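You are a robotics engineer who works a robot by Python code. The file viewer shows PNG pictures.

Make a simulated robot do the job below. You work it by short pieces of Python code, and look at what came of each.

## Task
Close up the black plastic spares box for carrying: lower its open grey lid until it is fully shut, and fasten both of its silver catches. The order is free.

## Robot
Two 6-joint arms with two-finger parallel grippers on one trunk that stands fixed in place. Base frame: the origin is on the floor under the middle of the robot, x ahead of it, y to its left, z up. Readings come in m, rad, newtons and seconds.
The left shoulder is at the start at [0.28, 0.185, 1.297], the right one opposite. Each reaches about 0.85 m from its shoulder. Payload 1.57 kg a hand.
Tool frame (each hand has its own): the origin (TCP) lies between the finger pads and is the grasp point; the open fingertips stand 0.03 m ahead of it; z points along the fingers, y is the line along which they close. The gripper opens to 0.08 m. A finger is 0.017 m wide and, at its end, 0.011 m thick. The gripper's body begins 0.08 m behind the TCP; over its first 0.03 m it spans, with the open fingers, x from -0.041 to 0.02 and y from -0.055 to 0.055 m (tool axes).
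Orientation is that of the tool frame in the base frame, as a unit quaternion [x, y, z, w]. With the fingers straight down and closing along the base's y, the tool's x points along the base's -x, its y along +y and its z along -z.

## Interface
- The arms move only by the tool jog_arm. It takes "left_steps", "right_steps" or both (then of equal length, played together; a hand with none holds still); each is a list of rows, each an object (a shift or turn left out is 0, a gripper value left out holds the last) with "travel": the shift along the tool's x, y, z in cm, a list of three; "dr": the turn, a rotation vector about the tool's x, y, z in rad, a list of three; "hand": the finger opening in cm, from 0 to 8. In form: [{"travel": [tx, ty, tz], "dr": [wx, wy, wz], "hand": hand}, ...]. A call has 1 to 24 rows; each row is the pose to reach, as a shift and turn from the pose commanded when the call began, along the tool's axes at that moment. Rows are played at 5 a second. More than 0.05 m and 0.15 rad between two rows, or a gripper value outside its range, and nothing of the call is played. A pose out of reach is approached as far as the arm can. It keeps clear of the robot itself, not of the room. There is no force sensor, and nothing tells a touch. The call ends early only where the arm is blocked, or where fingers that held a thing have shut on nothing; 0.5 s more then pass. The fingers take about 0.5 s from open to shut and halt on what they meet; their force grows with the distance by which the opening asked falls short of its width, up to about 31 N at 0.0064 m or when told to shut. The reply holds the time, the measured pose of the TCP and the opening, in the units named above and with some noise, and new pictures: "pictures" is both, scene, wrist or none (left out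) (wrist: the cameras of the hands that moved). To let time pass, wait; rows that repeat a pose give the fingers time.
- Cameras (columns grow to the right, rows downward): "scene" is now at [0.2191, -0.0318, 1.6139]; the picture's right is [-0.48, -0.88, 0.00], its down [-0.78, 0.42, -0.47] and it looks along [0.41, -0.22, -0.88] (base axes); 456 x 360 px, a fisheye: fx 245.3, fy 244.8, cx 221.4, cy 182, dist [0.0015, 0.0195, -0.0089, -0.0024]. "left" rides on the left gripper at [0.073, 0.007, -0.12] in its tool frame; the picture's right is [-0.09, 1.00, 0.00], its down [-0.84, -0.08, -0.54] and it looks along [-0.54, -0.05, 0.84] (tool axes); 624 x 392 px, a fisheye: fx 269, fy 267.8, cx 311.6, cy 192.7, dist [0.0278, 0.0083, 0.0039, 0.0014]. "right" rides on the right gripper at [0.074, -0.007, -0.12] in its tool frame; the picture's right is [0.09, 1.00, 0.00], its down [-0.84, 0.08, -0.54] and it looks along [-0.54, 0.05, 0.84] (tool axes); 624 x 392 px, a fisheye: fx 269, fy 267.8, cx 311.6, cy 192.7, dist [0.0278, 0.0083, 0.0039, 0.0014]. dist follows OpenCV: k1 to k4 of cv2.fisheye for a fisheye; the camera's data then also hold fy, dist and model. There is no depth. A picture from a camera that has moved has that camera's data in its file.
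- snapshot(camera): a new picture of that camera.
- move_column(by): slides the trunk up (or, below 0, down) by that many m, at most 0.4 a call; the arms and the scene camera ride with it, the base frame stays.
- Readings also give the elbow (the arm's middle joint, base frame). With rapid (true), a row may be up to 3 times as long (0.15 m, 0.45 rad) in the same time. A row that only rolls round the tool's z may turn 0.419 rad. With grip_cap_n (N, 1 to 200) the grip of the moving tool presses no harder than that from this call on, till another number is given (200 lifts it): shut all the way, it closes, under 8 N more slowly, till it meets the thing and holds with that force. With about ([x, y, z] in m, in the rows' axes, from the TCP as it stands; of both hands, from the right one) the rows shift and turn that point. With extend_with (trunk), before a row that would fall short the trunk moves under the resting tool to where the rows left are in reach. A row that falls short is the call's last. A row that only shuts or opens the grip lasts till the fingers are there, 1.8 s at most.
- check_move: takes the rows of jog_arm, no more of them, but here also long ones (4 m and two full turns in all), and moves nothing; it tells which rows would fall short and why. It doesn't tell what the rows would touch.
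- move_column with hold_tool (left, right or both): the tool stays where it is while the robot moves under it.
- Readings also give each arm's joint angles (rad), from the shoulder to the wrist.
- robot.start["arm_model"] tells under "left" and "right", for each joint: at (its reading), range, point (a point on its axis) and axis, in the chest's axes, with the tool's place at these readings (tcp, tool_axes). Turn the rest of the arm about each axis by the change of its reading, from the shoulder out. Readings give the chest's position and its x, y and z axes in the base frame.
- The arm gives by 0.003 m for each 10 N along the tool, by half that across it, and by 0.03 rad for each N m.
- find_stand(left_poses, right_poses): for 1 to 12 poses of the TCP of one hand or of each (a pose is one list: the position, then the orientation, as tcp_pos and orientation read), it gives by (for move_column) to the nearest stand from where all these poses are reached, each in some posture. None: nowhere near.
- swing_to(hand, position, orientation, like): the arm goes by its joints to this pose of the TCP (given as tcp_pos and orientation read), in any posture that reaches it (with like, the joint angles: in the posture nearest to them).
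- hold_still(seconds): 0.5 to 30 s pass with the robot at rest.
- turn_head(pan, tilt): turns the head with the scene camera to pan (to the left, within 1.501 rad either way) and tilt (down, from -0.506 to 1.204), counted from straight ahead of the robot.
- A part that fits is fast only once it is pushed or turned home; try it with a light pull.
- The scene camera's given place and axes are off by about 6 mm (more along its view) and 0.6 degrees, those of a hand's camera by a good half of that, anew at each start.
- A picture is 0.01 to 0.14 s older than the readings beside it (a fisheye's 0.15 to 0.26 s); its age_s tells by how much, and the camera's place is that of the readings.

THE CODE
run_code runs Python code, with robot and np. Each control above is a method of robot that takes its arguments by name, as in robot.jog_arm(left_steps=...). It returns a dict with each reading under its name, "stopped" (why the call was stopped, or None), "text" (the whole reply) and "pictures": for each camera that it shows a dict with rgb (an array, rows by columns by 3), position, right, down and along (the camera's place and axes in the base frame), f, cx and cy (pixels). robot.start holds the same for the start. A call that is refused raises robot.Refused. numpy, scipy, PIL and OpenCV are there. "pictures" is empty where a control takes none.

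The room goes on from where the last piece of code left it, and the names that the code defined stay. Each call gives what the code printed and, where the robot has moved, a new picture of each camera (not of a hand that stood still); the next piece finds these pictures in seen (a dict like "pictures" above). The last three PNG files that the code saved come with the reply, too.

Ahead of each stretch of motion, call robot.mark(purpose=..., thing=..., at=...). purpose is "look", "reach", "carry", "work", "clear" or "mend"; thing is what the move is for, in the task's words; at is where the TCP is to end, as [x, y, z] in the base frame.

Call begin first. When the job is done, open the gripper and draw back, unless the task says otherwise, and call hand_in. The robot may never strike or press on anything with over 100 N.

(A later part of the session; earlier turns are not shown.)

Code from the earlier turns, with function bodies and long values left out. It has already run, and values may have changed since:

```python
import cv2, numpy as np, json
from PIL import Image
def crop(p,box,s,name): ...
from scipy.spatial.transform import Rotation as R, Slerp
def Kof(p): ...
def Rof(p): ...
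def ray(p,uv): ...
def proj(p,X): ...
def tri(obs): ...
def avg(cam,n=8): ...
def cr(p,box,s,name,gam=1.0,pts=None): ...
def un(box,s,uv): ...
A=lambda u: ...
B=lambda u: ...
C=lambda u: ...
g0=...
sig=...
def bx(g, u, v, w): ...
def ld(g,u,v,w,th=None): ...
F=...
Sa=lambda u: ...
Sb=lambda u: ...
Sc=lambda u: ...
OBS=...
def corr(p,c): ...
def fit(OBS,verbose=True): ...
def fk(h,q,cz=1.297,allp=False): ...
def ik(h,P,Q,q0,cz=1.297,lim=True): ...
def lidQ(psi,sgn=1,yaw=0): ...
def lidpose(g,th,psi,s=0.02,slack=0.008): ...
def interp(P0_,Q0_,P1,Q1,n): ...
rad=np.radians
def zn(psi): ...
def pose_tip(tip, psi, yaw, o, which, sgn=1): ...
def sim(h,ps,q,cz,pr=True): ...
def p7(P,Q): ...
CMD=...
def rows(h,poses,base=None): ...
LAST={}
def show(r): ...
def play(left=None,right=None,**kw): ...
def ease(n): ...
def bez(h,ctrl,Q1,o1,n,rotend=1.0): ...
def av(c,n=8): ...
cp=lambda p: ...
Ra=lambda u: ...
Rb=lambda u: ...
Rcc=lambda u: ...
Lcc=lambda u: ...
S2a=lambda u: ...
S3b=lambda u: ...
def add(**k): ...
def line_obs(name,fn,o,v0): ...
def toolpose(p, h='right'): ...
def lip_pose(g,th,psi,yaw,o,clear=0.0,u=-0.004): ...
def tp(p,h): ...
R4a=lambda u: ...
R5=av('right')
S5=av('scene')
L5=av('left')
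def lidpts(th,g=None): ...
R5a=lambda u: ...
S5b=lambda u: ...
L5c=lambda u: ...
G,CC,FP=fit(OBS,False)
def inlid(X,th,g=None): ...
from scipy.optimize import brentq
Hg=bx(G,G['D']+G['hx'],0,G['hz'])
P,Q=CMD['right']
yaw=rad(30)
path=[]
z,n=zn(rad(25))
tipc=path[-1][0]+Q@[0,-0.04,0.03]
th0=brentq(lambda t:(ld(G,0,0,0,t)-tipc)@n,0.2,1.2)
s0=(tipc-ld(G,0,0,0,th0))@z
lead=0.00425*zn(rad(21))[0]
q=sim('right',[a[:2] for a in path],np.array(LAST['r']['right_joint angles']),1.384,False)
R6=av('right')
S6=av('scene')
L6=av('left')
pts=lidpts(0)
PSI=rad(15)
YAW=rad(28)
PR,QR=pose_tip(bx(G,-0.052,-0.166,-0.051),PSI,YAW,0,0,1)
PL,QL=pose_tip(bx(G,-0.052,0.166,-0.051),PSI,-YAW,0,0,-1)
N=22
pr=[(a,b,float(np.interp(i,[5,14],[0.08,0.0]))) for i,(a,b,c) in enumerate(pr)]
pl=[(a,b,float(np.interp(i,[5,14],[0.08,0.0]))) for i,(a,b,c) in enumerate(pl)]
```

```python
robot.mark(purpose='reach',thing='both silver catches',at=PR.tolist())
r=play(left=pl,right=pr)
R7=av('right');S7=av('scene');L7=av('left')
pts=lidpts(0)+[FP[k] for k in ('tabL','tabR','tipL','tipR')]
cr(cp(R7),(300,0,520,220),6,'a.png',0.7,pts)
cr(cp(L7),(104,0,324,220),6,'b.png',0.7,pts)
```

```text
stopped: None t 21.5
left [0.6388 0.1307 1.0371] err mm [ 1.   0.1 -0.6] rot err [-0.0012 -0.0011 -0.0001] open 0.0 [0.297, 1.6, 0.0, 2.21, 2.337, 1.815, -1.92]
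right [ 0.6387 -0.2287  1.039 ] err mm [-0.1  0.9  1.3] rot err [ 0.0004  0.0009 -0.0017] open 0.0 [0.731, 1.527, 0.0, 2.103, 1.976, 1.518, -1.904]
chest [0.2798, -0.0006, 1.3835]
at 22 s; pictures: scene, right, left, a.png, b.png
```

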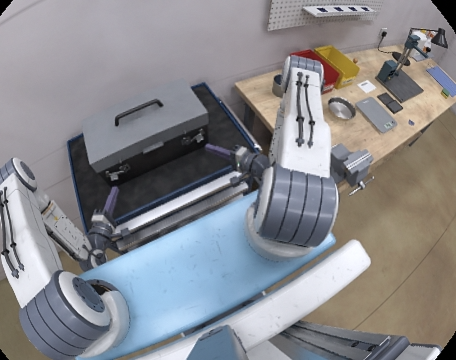

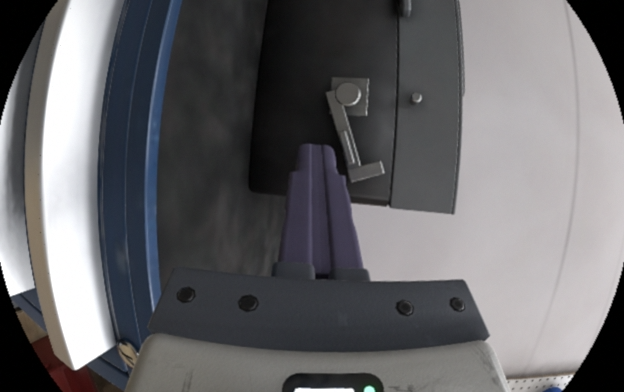

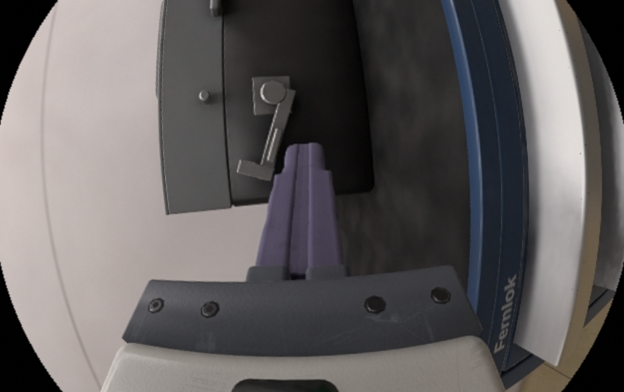

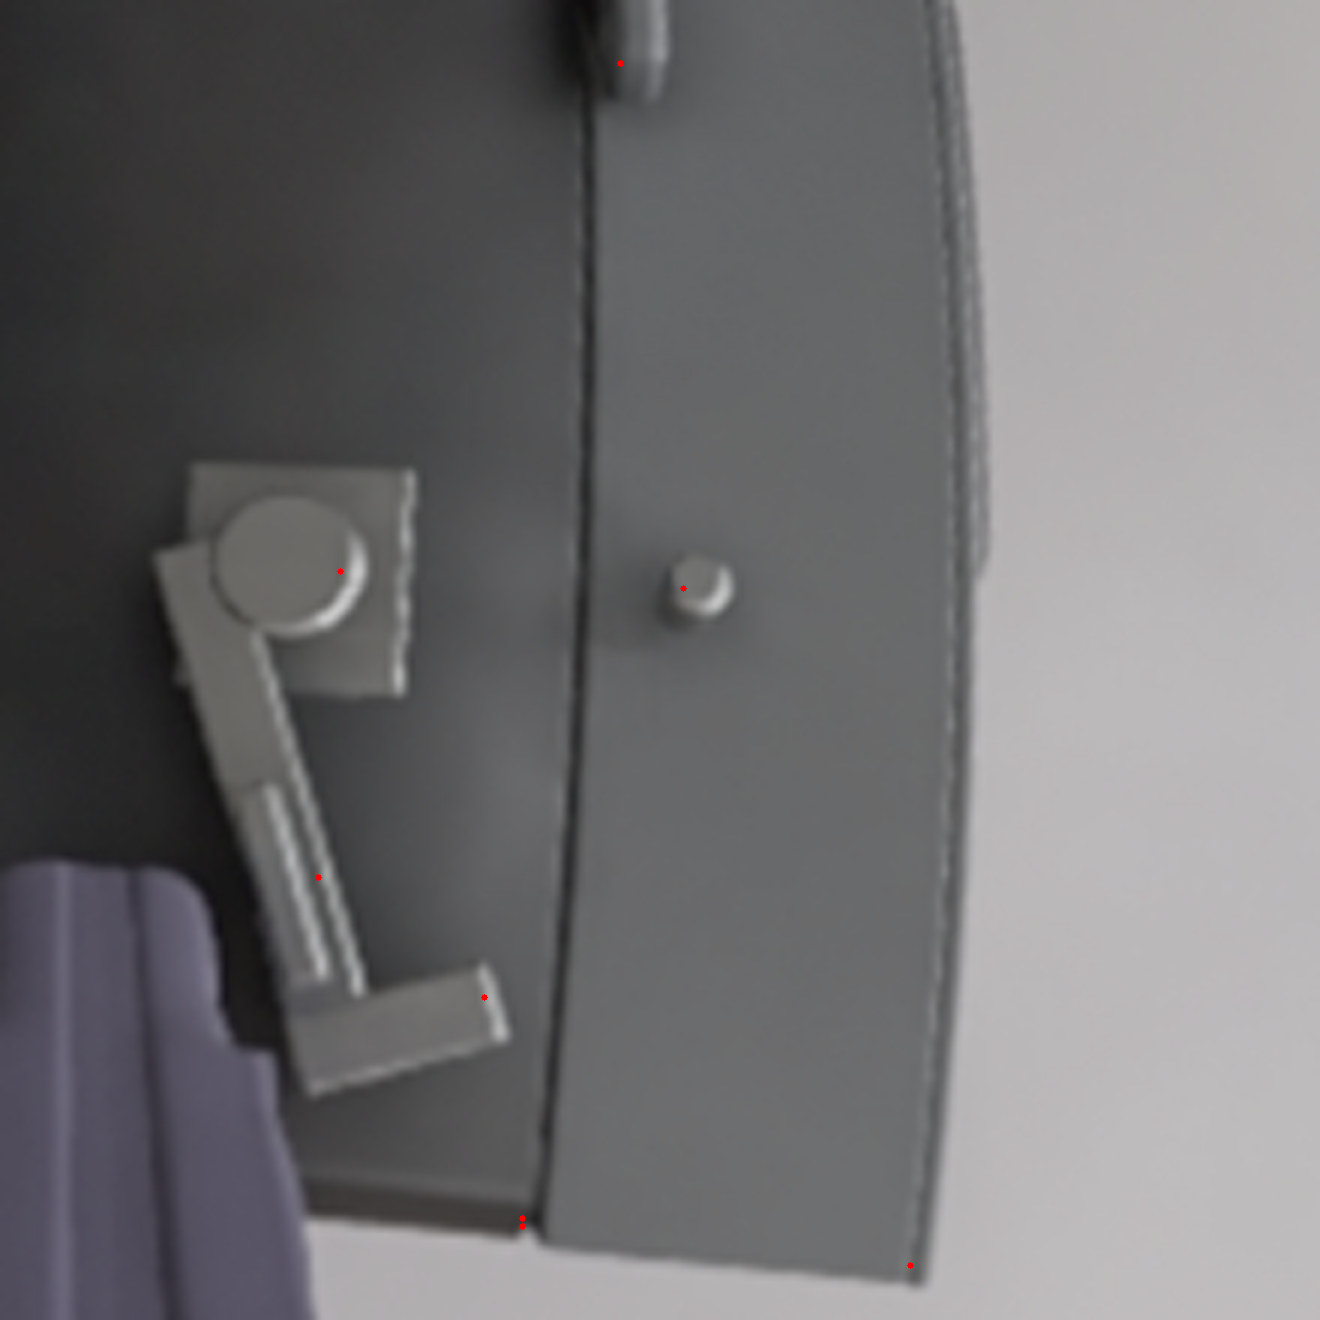

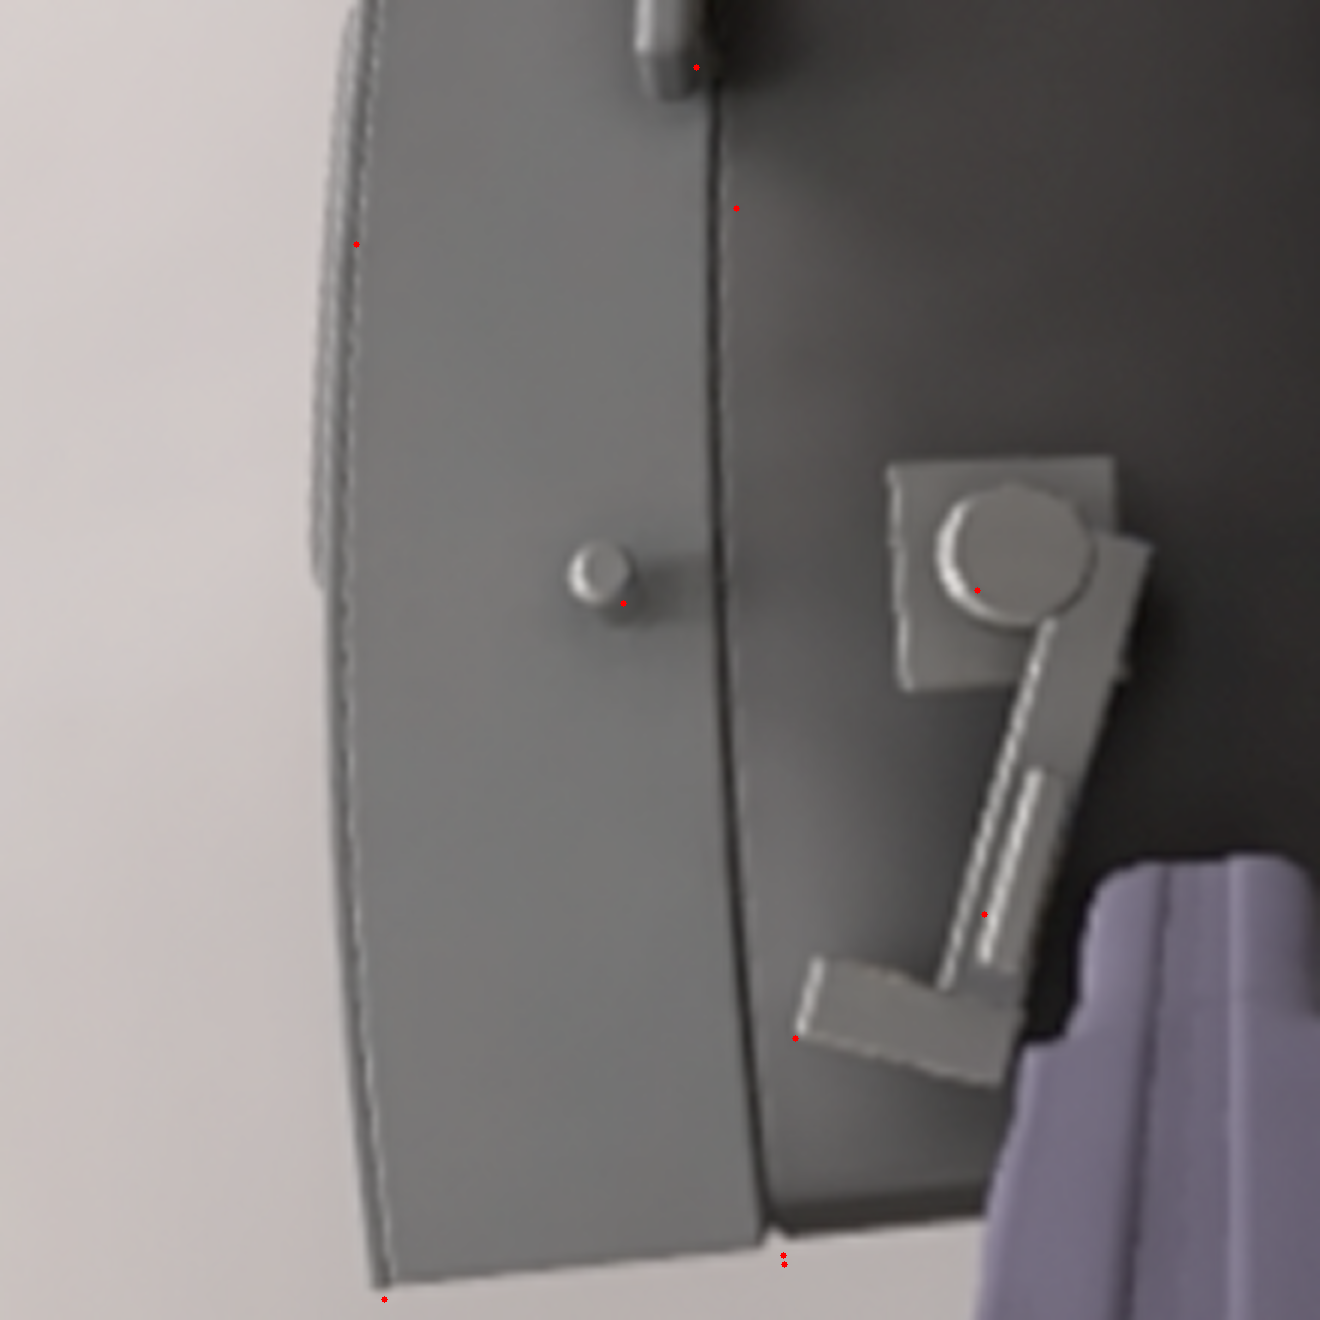

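```python
R7a=lambda u:(R7,un((300,0),6,u)); L7b=lambda u:(L7,un((104,0),6,u)); R6a=lambda u:(R6,un((160,0),4,u)); R5h=lambda u:(R5,un((20,240),8,u))
new=dict(alL=rad(72),alR=rad(72),ub=-0.01,uh=-0.008,ut=-0.03,a1=0.055,a2=0.064,b0=0.004,b1=0.014,b2=0.01,bt=0.008,tt=0.003,at0=0.032,at1=0.054,pz2=-0.034)
g0.update({k:G[k] for k in G if k.startswith('v_')}); g0.update(new); sig.update({k:(0.3 if k.startswith('al') else 0.01) for k in new})
def hk(g,s,u,a,b,al=None):
    al=g['alL' if s>0 else 'alR'] if al is None else al
    return bx(g,u,s*(g['py']+a*np.sin(al)+b*np.cos(al)),g['pz2']+a*np.cos(al)-b*np.sin(al))
for s,t in ((1,'L'),(-1,'R')):
    F['boss'+t]=lambda g,s=s:hk(g,s,g['ub'],0,0)
    F['h0'+t]=lambda g,s=s:hk(g,s,g['uh'],0,g['b1']); F['h1'+t]=lambda g,s=s:hk(g,s,g['uh'],g['a2'],g['b1'])
    F['h2'+t]=lambda g,s=s:hk(g,s,g['uh'],g['a2'],-g['b2']); F['h3'+t]=lambda g,s=s:hk(g,s,g['uh'],g['a1'],-g['b2']); F['h4'+t]=lambda g,s=s:hk(g,s,g['uh'],g['a1'],g['b0'])
    F['t0'+t]=lambda g,s=s:hk(g,s,g['ut'],g['at0'],g['bt']); F['t1'+t]=lambda g,s=s:hk(g,s,g['ut'],g['at1'],g['bt'])
    F['t2'+t]=lambda g,s=s:hk(g,s,g['uh'],g['at0'],g['bt']); F['t3'+t]=lambda g,s=s:hk(g,s,g['uh'],g['at1'],g['bt'])
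    F['t4'+t]=lambda g,s=s:hk(g,s,g['ut'],g['at0'],g['bt']+g['tt']); F['t5'+t]=lambda g,s=s:hk(g,s,g['ut'],g['at1'],g['bt']+g['tt'])
    F['tab'+t]=lambda g,s=s:hk(g,s,(g['ut']+g['uh'])/2,(g['at0']+g['at1'])/2,g['bt'])
    F['pin7'+t]=lambda g,s=s:ld(g,-g['pino'],s*g['py'],g['pinh']+0.001,0)
    F['lb7'+t]=lambda g,s=s:ld(g,0,s*g['W']/2,0.001,0); F['lt7'+t]=lambda g,s=s:ld(g,0,s*g['W']/2,g['Hl']+0.001,0)
OBS['pivL']=[];OBS['pivR']=[]
add(bossR=[R7a((283,563))],bossL=[L7b((1023,553)),R6a((309,70))],h0R=[R7a((153,553))],h0L=[L7b((1153,547)),R6a((243,92))],
 h1R=[R7a((312,1097))],h1L=[L7b((1002,1087))],h2R=[R7a((500,1042)),R5h((484,843))],h2L=[L7b((805,1037))],h3R=[R7a((476,966)),R5h((449,749))],h3L=[L7b((826,957))],h4R=[R7a((355,997)),R5h((416,735))],h4L=[L7b((950,990))],
 t0R=[R7a((261,790)),R5h((187,567))],t1R=[R7a((316,980)),R5h((250,768))],t2R=[R5h((333,519))],t3R=[R5h((393,713))],t4R=[R7a((243,795))],t5R=[R7a((297,985))],
 t0L=[L7b((1043,770))],t1L=[L7b((993,965))],t4L=[L7b((1062,775))],t5L=[L7b((1010,972))],
 pin7R=[R7a((698,582))],pin7L=[L7b((604,570)),R6a((548,6))],lb7R=[R7a((540,1243))],lb7L=[L7b((762,1245))],lt7R=[R7a((925,1284))],lt7L=[L7b((375,1288))])
for h,p,o in (('right',R7,R7a((96,864))),('left',L7,L7b((1200,858)))):
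    P,Q=tp(p,h); print(h,(P-CMD[h][0]).round(4))
    F['ft'+h]=lambda g,X=P+Q@[0.008,0,0.03]:X; OBS['ft'+h]=[o]
G,CC,FP=fit(OBS,False)
print({k:round(v,4) for k,v in G.items() if not k.startswith('v_')},CC)
names=[n for n in F if n[:-1] in('boss','h0','h1','h2','h3','h4','t0','t1','t4','t5','pin7','lb7','lt7')]
pts=[F[n](G) for n in names]
for n in ('bossL','bossR','pin7L','pin7R','t4L','t5L','t4R','t5R'): print(n,F[n](G).round(4))
cr(cp(R7),(280,0,500,220),5,'a.png',0.7,pts+[F['ftright'](G)])
cr(cp(L7),(124,0,344,220),5,'b.png',0.7,pts+[F['ftleft'](G)])
cr(cp(S7),(80,100,250,230),7,'c.png',0.7,pts+[F['ftleft'](G),F['ftright'](G)])
```

```text
right [ 0.0014 -0.0002 -0.0001]
left [ 0.0016 -0.0012  0.0009]
{'x0': 0.7164, 'y0': -0.0507, 'yaw': 0.0034, 'W': 0.3964, 'D': 0.2027, 'zr': 1.0825, 'zb': 0.9655, 'th': 1.8383, 'hx': 0.0059, 'hz': 0.0026, 'Hl': 0.0541, 'py': 0.1118, 'pz': -0.029, 'px': -0.008, 'lipw': 0.0675, 'lipo': 0.0128, 'liph': 0.0046, 'pinh': 0.0133, 'pino': 0.0133, 'lipt': 0.0028, 'th5': 0.8752, 'alL': 1.2273, 'alR': 1.2142, 'ub': -0.0111, 'uh': -0.0101, 'ut': -0.0294, 'a1': 0.0582, 'a2': 0.0686, 'b0': 0.0064, 'b1': 0.0162, 'b2': 0.0096, 'bt': 0.0096, 'tt': 0.0023, 'at0': 0.0321, 'at1': 0.0555, 'pz2': -0.0394} {'scene': array([ 0.00004793,  0.00133177, -0.00429403, -0.00994508,  0.00119614,
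       -0.00508797]), 'left': array([ 0.00326041,  0.00453988,  0.0030476 ,  0.00437977,  0.00397749,
       -0.00352125]), 'right': array([-0.00100782,  0.00320416, -0.00237479, -0.00972659, -0.00296563,
        0.00392012])}
bossL [0.705  0.0611 1.0431]
bossR [ 0.7057 -0.1625  1.0431]
pin7L [0.7028 0.0611 1.0968]
pin7R [ 0.7036 -0.1625  1.0968]
t4L [0.6866 0.0953 1.0427]
t5L [0.6865 0.1173 1.0506]
t4R [ 0.6876 -0.1968  1.0432]
t5R [ 0.6876 -0.2187  1.0514]
at 22 s; pictures: a.png, b.png, c.png
```

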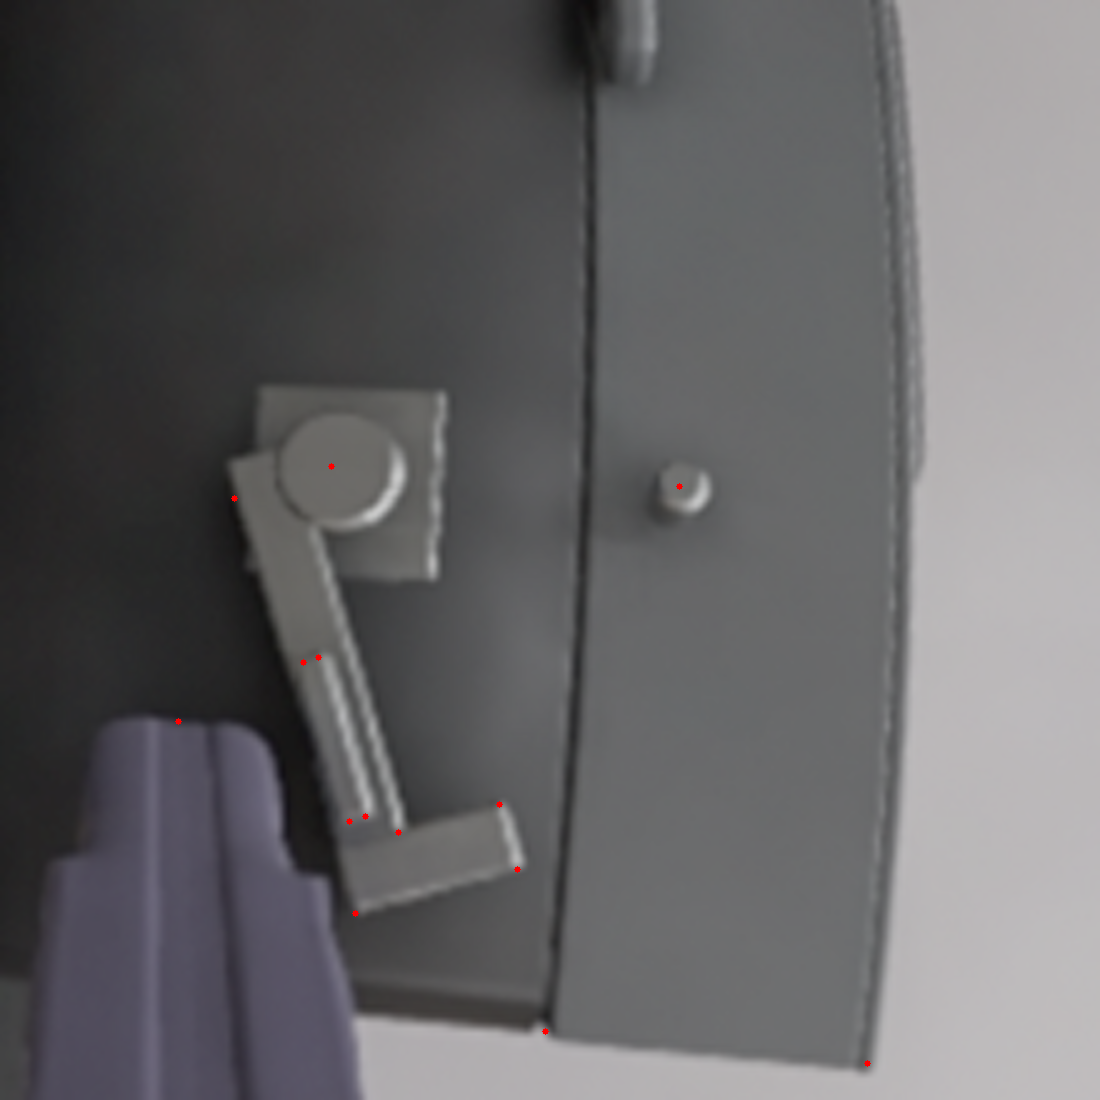

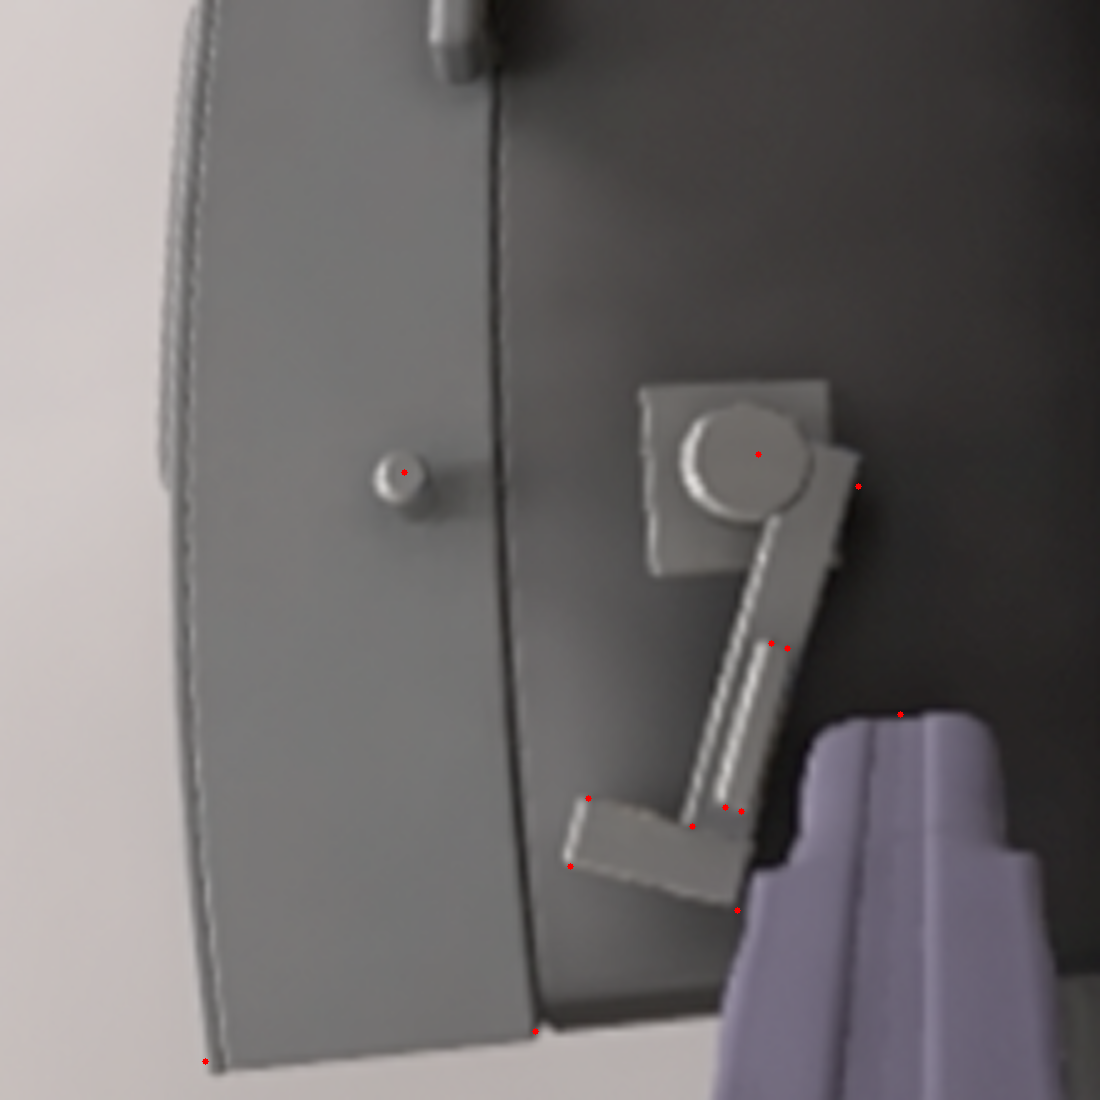

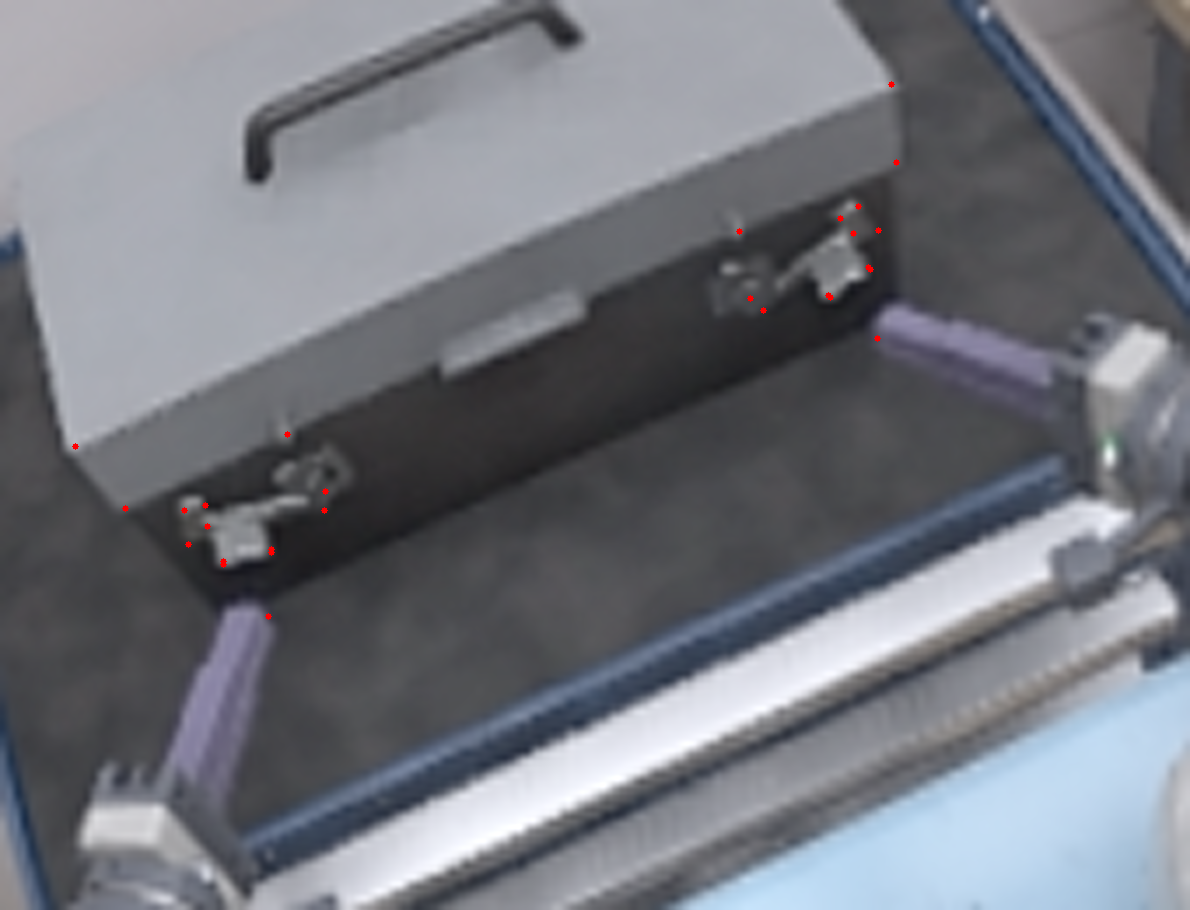

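```python
g0['a0']=-0.004; sig['a0']=0.005
for s,t in ((1,'L'),(-1,'R')): F['h0'+t]=lambda g,s=s:hk(g,s,g['uh'],g['a0'],g['b1'])
G,CC,FP=fit(OBS,False)
print({k:round(v,4) for k,v in G.items() if not k.startswith('v_')})
def push_pose(s,Q,al,gap=0.0,u=-0.018):
    up=-s # tool y sign of the upper finger
    cloud=np.array([[x,y,z] for x in(-.008,.008) for y,z in [(0.007,0.03),(0.0105,0.026),(0.0115,0.018),(-0.007,0.03),(-0.0105,0.026)]])@Q.T
    c=Q@[0.008,up*0.008,0.029]
    P=hk(G,s,u,0.047,G['bt']+G['tt'],al)-c
    ex=bx(G,1,0,0)-bx(G,0,0,0); P=P+ex*(u-(P+Q@[0,0,0.03]-bx(G,0,0,0))@ex)
    eb=hk(G,s,0,0,1,al)-hk(G,s,0,0,0,al); X=P+cloud; m=(X-bx(G,0,0,0))@ex>G['ut']
    return P+eb*(G['bt']+G['tt']+gap-((X[m]-hk(G,s,0,0,0,al))@eb).min())
paths={}
for h,s,Q in (('left',1,QL),('right',-1,QR)):
    Pc=push_pose(s,Q,rad(70),gap=0.003); Pm=push_pose(s,Q,rad(70),gap=0.010,u=-0.024)
    paths[h]=bez(h,[Pm,Pc],Q,0.0,5)+[(push_pose(s,Q,rad(70*(1-t))),Q,0.0) for t in np.r_[0,ease(13)]]
    print(h,[(a[0]+Q@[0,0,0.03]).round(4).tolist() for a in paths[h][::2]])
    print(sim(h,[a[:2] for a in paths[h]],np.array(LAST['r'][h+'_joint angles']),1.384,False))
robot.mark(purpose='work',thing='both silver catches',at=paths['right'][-1][0].tolist())
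r=play(**paths)
R8=av('right');S8=av('scene');L8=av('left')
def hookpts(al):
    g=dict(G); g['alL']=g['alR']=al; return [F[n](g) for n in names]
cr(cp(R8),(180,30,420,270),5,'a.png',0.7,hookpts(0))
cr(cp(L8),(204,30,444,270),5,'b.png',0.7,hookpts(0))
cr(cp(S8),(80,100,250,230),7,'c.png',0.7)
```

```text
{'x0': 0.7162, 'y0': -0.0505, 'yaw': 0.0034, 'W': 0.3966, 'D': 0.2028, 'zr': 1.0826, 'zb': 0.9653, 'th': 1.8387, 'hx': 0.0059, 'hz': 0.0021, 'Hl': 0.0542, 'py': 0.1124, 'pz': -0.029, 'px': -0.008, 'lipw': 0.0678, 'lipo': 0.0129, 'liph': 0.0045, 'pinh': 0.0134, 'pino': 0.0139, 'lipt': 0.0028, 'th5': 0.8751, 'alL': 1.2295, 'alR': 1.218, 'ub': -0.0117, 'uh': -0.01, 'ut': -0.0294, 'a1': 0.0574, 'a2': 0.0678, 'b0': 0.0066, 'b1': 0.0159, 'b2': 0.0095, 'bt': 0.0098, 'tt': 0.0023, 'at0': 0.0313, 'at1': 0.0548, 'pz2': -0.0388, 'a0': -0.0067}
left [[0.6714, 0.1177, 1.0302], [0.6899, 0.1194, 1.0309], [0.6976, 0.1186, 1.0345], [0.6976, 0.1173, 1.0403], [0.6976, 0.1154, 1.0487], [0.6976, 0.111, 1.0588], [0.6976, 0.1037, 1.0684], [0.6977, 0.095, 1.0755], [0.6977, 0.0869, 1.0798], [0.6977, 0.081, 1.0819]]
[ 0.07809673  1.40334793  0.          2.31428541  2.55646584  1.82512954
 -1.75971959]
right [[0.6725, -0.2173, 1.0302], [0.6911, -0.2205, 1.0304], [0.6987, -0.2202, 1.0332], [0.6987, -0.2189, 1.0393], [0.6987, -0.2168, 1.0484], [0.6987, -0.2122, 1.0587], [0.6987, -0.2049, 1.0684], [0.6987, -0.1962, 1.0755], [0.6986, -0.1881, 1.0798], [0.6986, -0.1822, 1.0819]]
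[ 0.52580566  1.36152928  0.          2.23470086  2.15482765  1.58598709
 -1.83157578]
stopped: None t 25.7
left [0.673  0.0977 1.0882] err mm [ 0.9  2.7 -0.6] rot err [-0.0014 -0.0017  0.007 ] open 0.0 [0.082, 1.407, 0.0, 2.313, 2.559, 1.829, -1.761]
right [ 0.6741 -0.1974  1.0877] err mm [ 1.1 -1.1 -1.1] rot err [-0.0042 -0.0001 -0.0075] open 0.0 [0.525, 1.363, 0.0, 2.232, 2.162, 1.587, -1.833]
chest [0.2798, -0.0006, 1.3835]
at 26 s; pictures: scene, right, left, a.png, b.png, c.png
```

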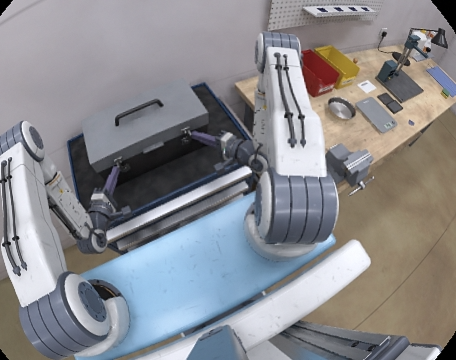

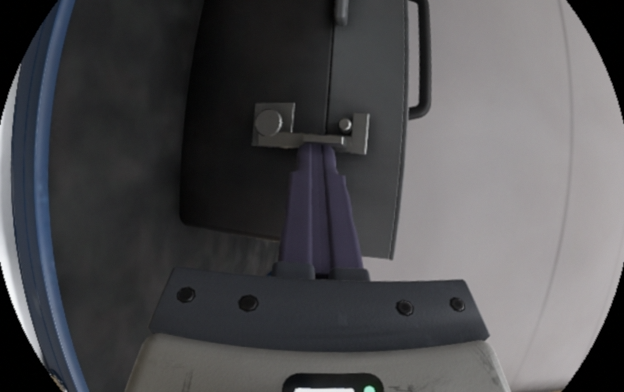

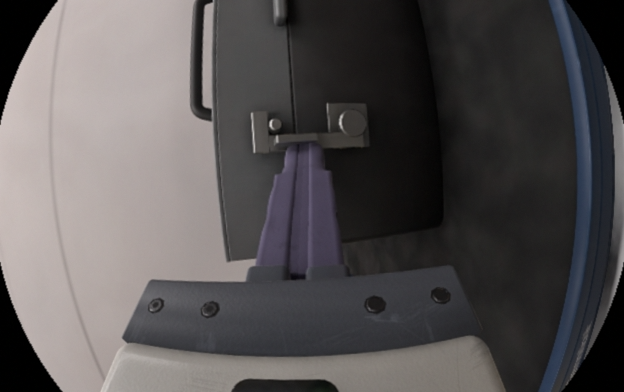

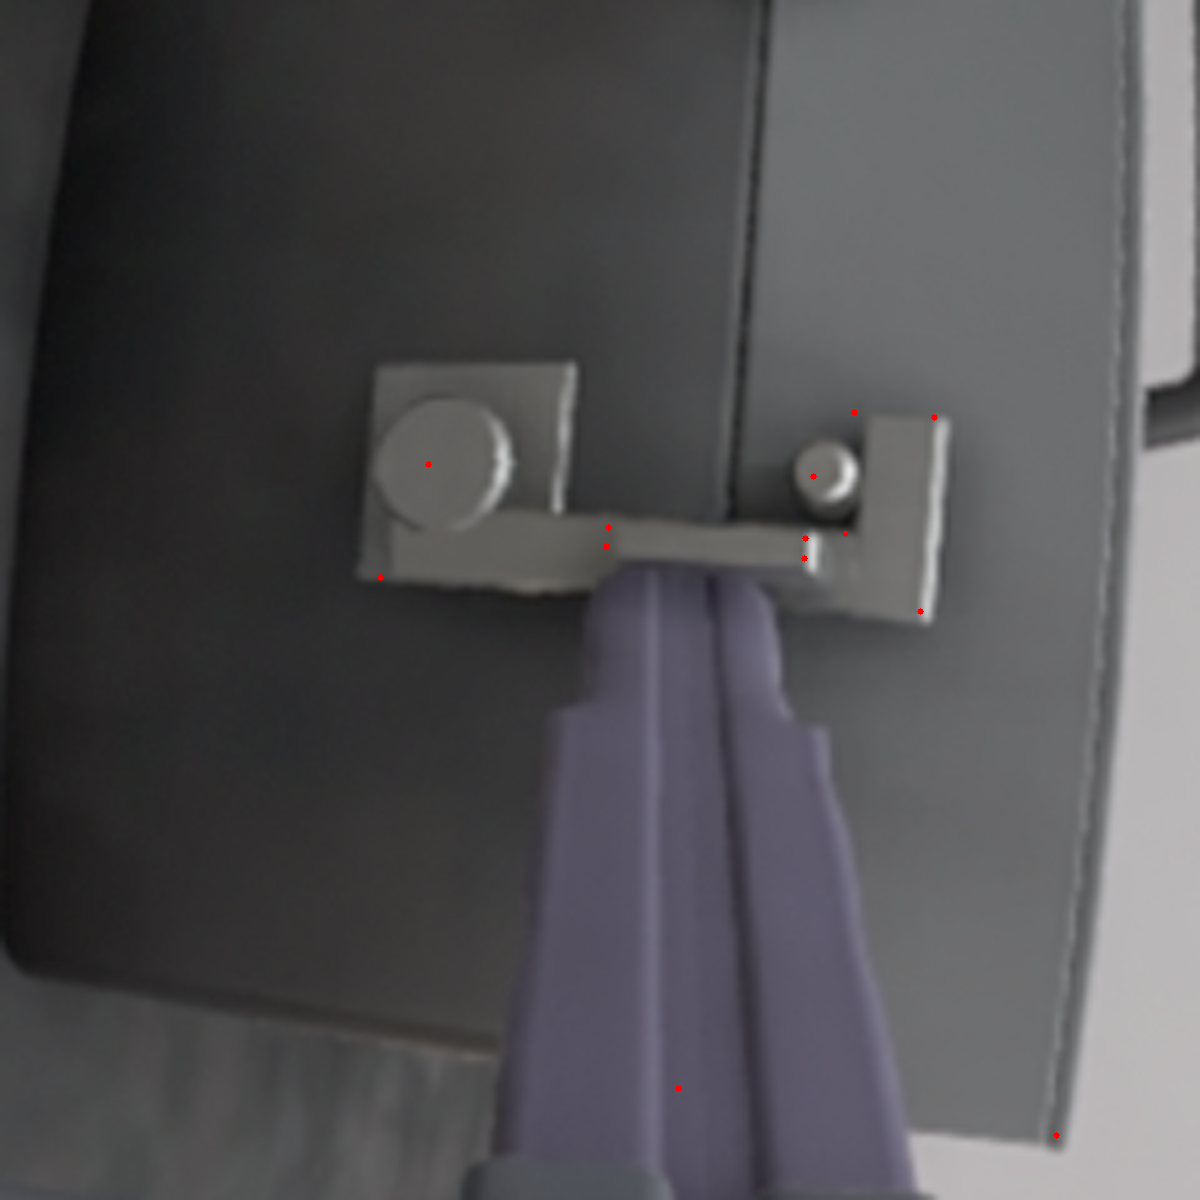

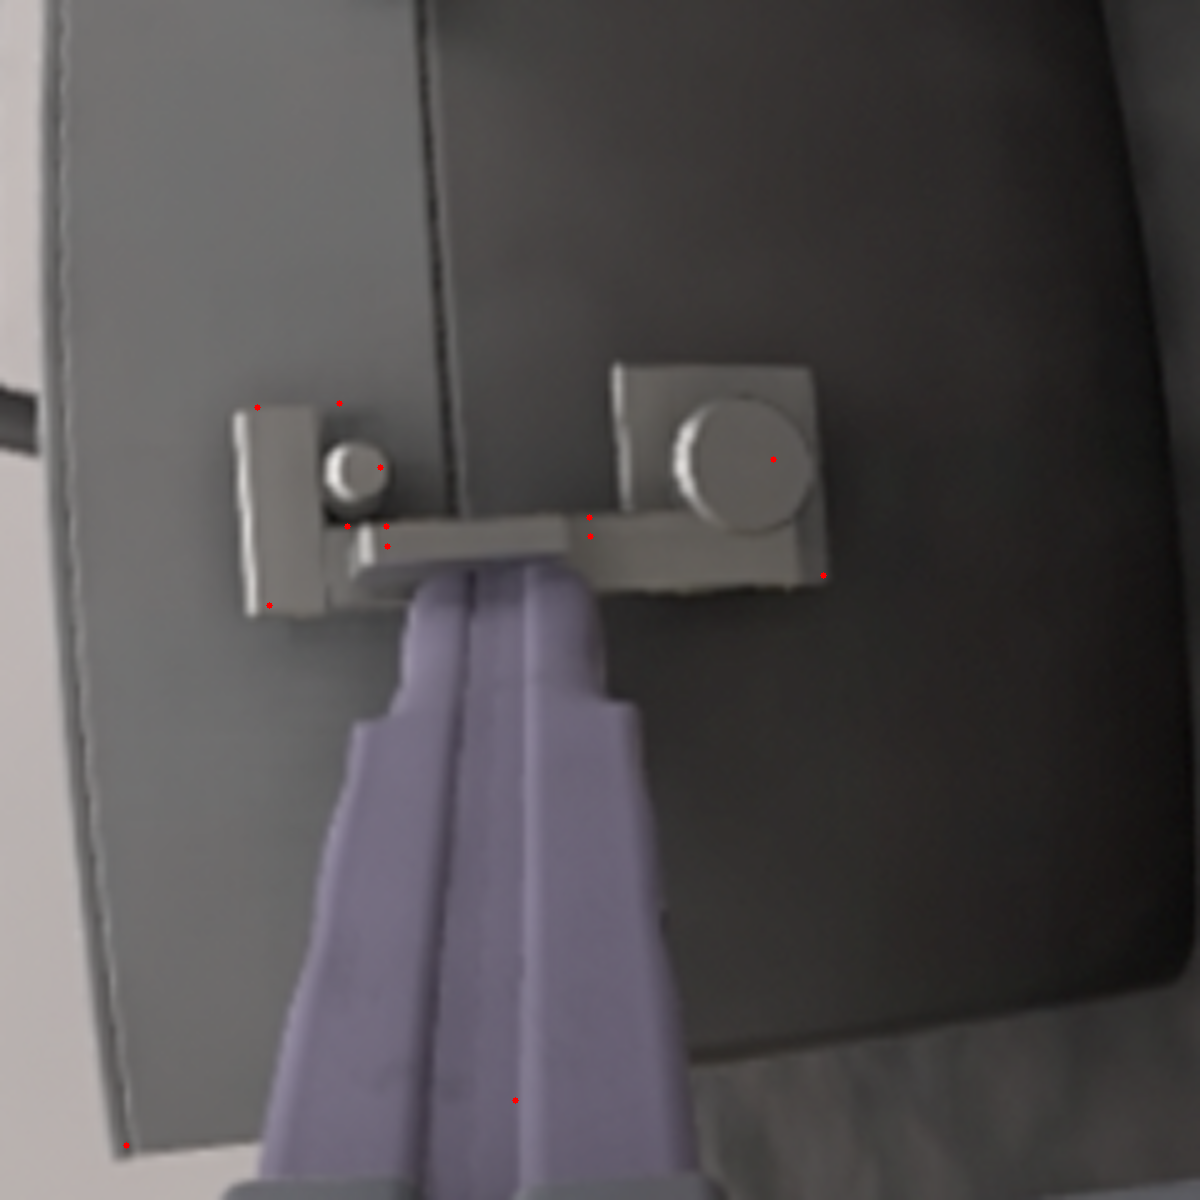

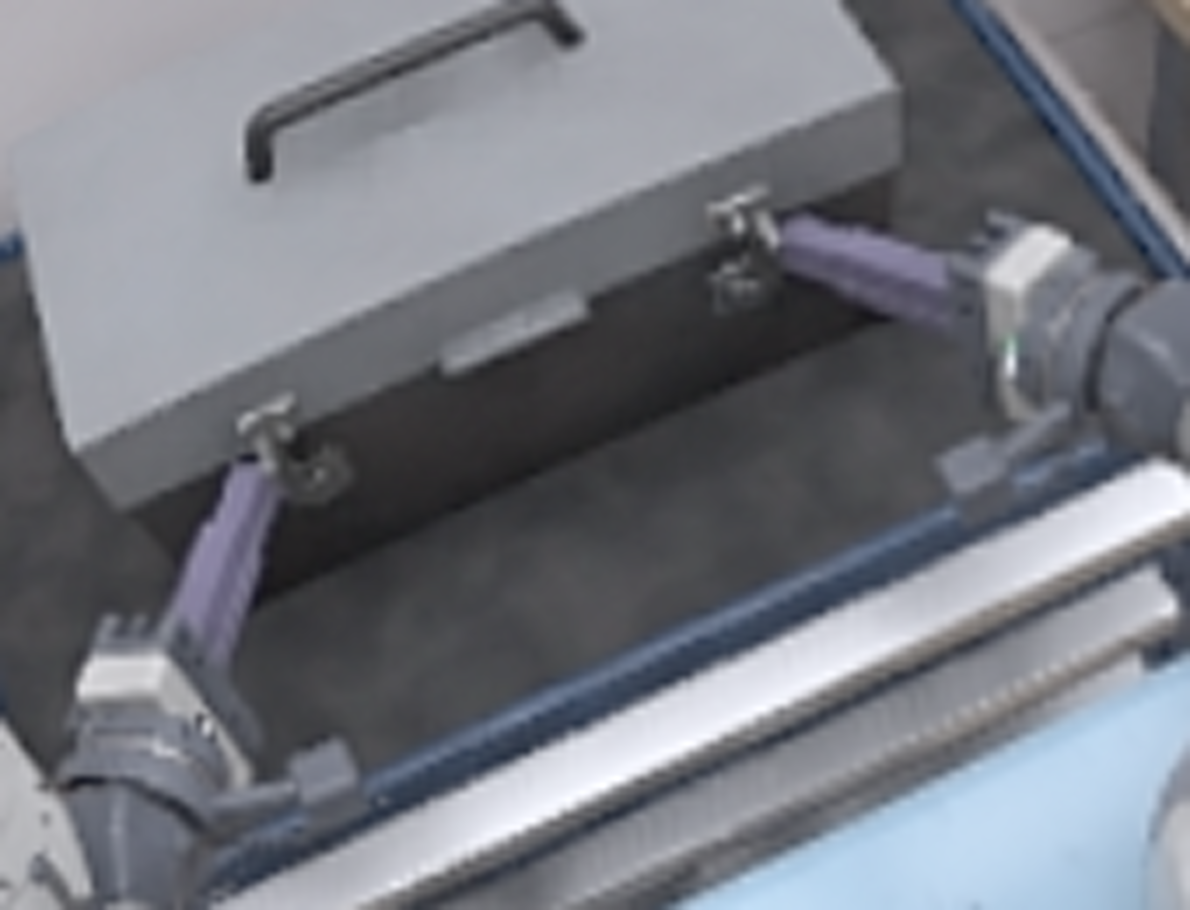

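```python
def rect(p,s,u,name):
    vs=np.linspace(0.03,-0.03,600)+s*G['py']; ws=np.linspace(0.04,-0.06,1000)
    O=bx(G,u,0,0); ev=bx(G,u,1,0)-O
    X=O+vs[None,:,None]*ev+ws[:,None,None]*np.array([0,0,1.])
    uv=proj(cp(p),X.reshape(-1,3)).reshape(1000,600,2).astype(np.float32)
    im=cv2.remap(p['rgb'],uv[...,0],uv[...,1],cv2.INTER_CUBIC)
    im=(np.clip((im/170.)**0.8,0,1)*255).astype(np.uint8); im[::4,::50]=(255,0,0)
    return im
Image.fromarray(np.hstack([rect(L8,1,G['uh'],''),rect(R8,-1,G['uh'],'')])).save('a.png')
def onplane(p,uv,u):
    o,d=ray(cp(p),uv); O=bx(G,u,0,0); ex=bx(G,u+1,0,0)-O; return o+d*((O-o)@ex)/(d@ex)
for p,b,pp in ((R8,(180,30),[(390,582),(921,622),(437,463),(825,472)]),(L8,(204,30),[(800,586),(256,615),(752,464),(362,470)])):
    a,c=[onplane(p,un(b,5,x),G['uh']) for x in pp[:2]]; e=onplane(p,un(b,5,pp[2]),G['ub']); f=onplane(p,un(b,5,pp[3]),-G['pino'])
    print(p['cam'],'shank deg',np.degrees(np.arctan2(*(c-a)[1:])),'pivot-pin deg',np.degrees(np.arctan2(*(f-e)[1:])))
```

```text
right shank deg -0.6117290932527635 pivot-pin deg 0.4489985818031317
left shank deg -0.16918612716852488 pivot-pin deg -0.4068905770605171
at 26 s; pictures: a.png
```

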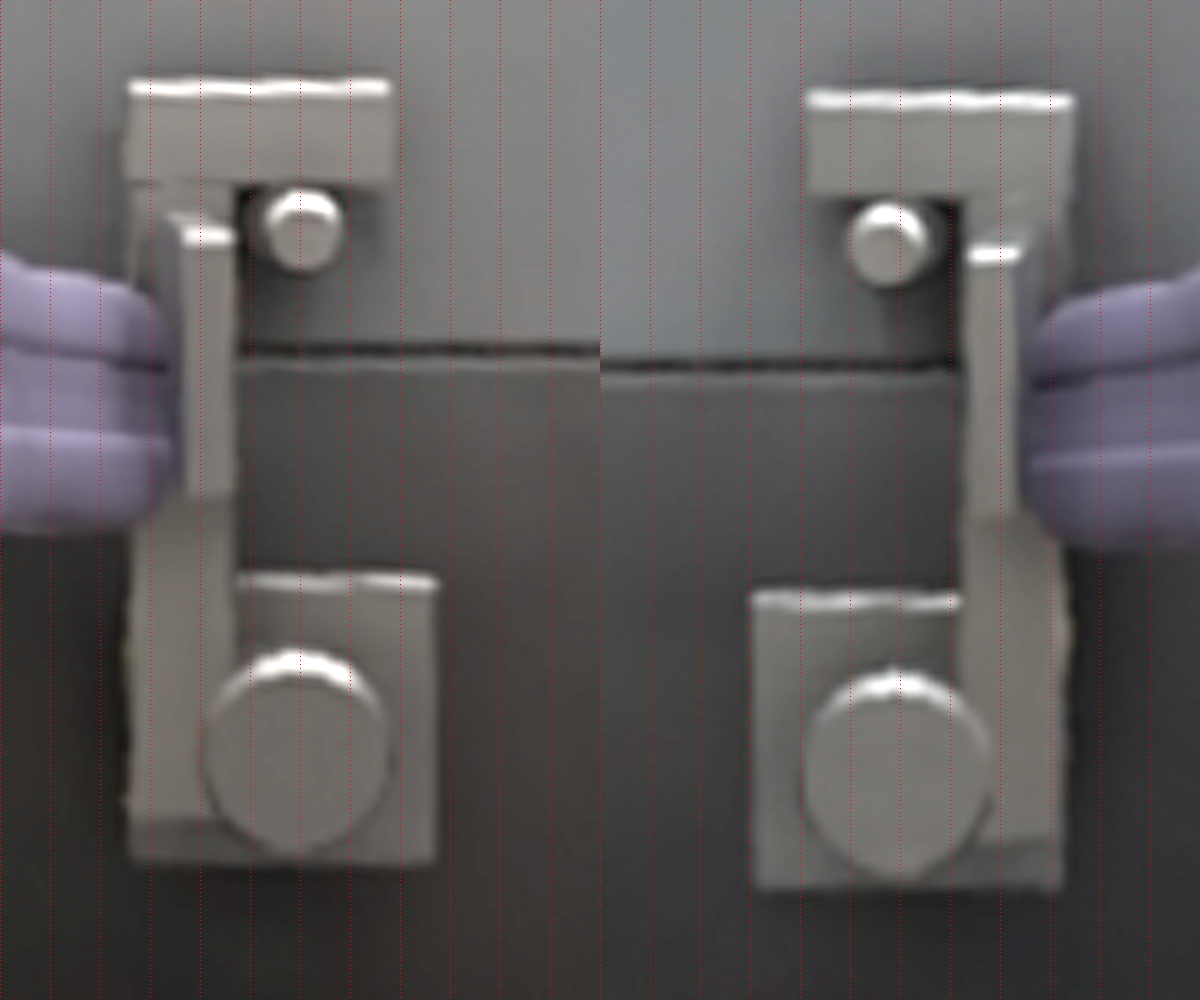

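```python
S={'left':1,'right':-1}
paths={h:[(CMD[h][0]+np.array([0,-S[h]*0.0015,0.0003]),CMD[h][1],0.0)] for h in S}
robot.mark(purpose='work',thing='both silver catches',at=paths['right'][-1][0].tolist())
r=play(**paths)
paths={}
for h in S:
    P,Q=CMD[h]; b=bez(h,[P+np.array([-0.008,S[h]*0.02,0]),P+np.array([-0.055,S[h]*0.05,0.005]),P+np.array([-0.075,S[h]*0.13,0.02])],Q,0.0,10)
    paths[h]=[(a,q,float(np.interp(i,[2,8],[0,0.08]))) for i,(a,q,c) in enumerate(b)]
    print(sim(h,[a[:2] for a in paths[h]],np.array(LAST['r'][h+'_joint angles']),1.384,False))
robot.mark(purpose='clear',thing='both silver catches',at=paths['right'][-1][0].tolist())
r=play(**paths)
R9=av('right');S9=av('scene');L9=av('left')
cr(cp(R9),(200,0,460,160),5,'a.png',0.7)
cr(cp(L9),(164,0,424,160),5,'b.png',0.7)
cr(cp(S9),(60,60,250,220),6,'c.png',0.7,[F[n](G) for n in ('botFL','botFR','lt7L','lt7R')])
```

```text
stopped: None t 26.2
left [0.6733 0.0973 1.0884] err mm [ 1.2  3.8 -0.7] rot err [ 0.0019 -0.0036  0.0122] open 0.0 [0.075, 1.407, 0.0, 2.314, 2.573, 1.834, -1.756]
right [ 0.6736 -0.1982  1.0894] err mm [ 0.6 -3.4  0.3] rot err [-0.0059  0.0006 -0.0104] open 0.0 [0.524, 1.361, 0.0, 2.241, 2.171, 1.592, -1.836]
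chest [0.2798, -0.0005, 1.3834]
[ 0.85518264  1.35494308  0.          2.39538884  1.87533532  1.50063937
 -2.040435  ]
[ 1.09539603  1.26185328  0.          2.16483435  1.61011317  1.34186597
 -1.73864195]
stopped: None t 28.7
left [0.5979 0.2237 1.109 ] err mm [ 0.8  0.2 -0.1] rot err [-0.002  -0.001  -0.0064] open 0.0799 [0.853, 1.354, 0.0, 2.391, 1.871, 1.497, -2.035]
right [ 0.5978 -0.3241  1.1096] err mm [-0.2  0.7  0.5] rot err [-0.0004  0.0017  0.0016] open 0.0803 [1.098, 1.264, 0.0, 2.166, 1.607, 1.339, -1.74]
chest [0.2798, -0.0007, 1.3835]
at 29 s; pictures: scene, right, left, a.png, b.png, c.png
```

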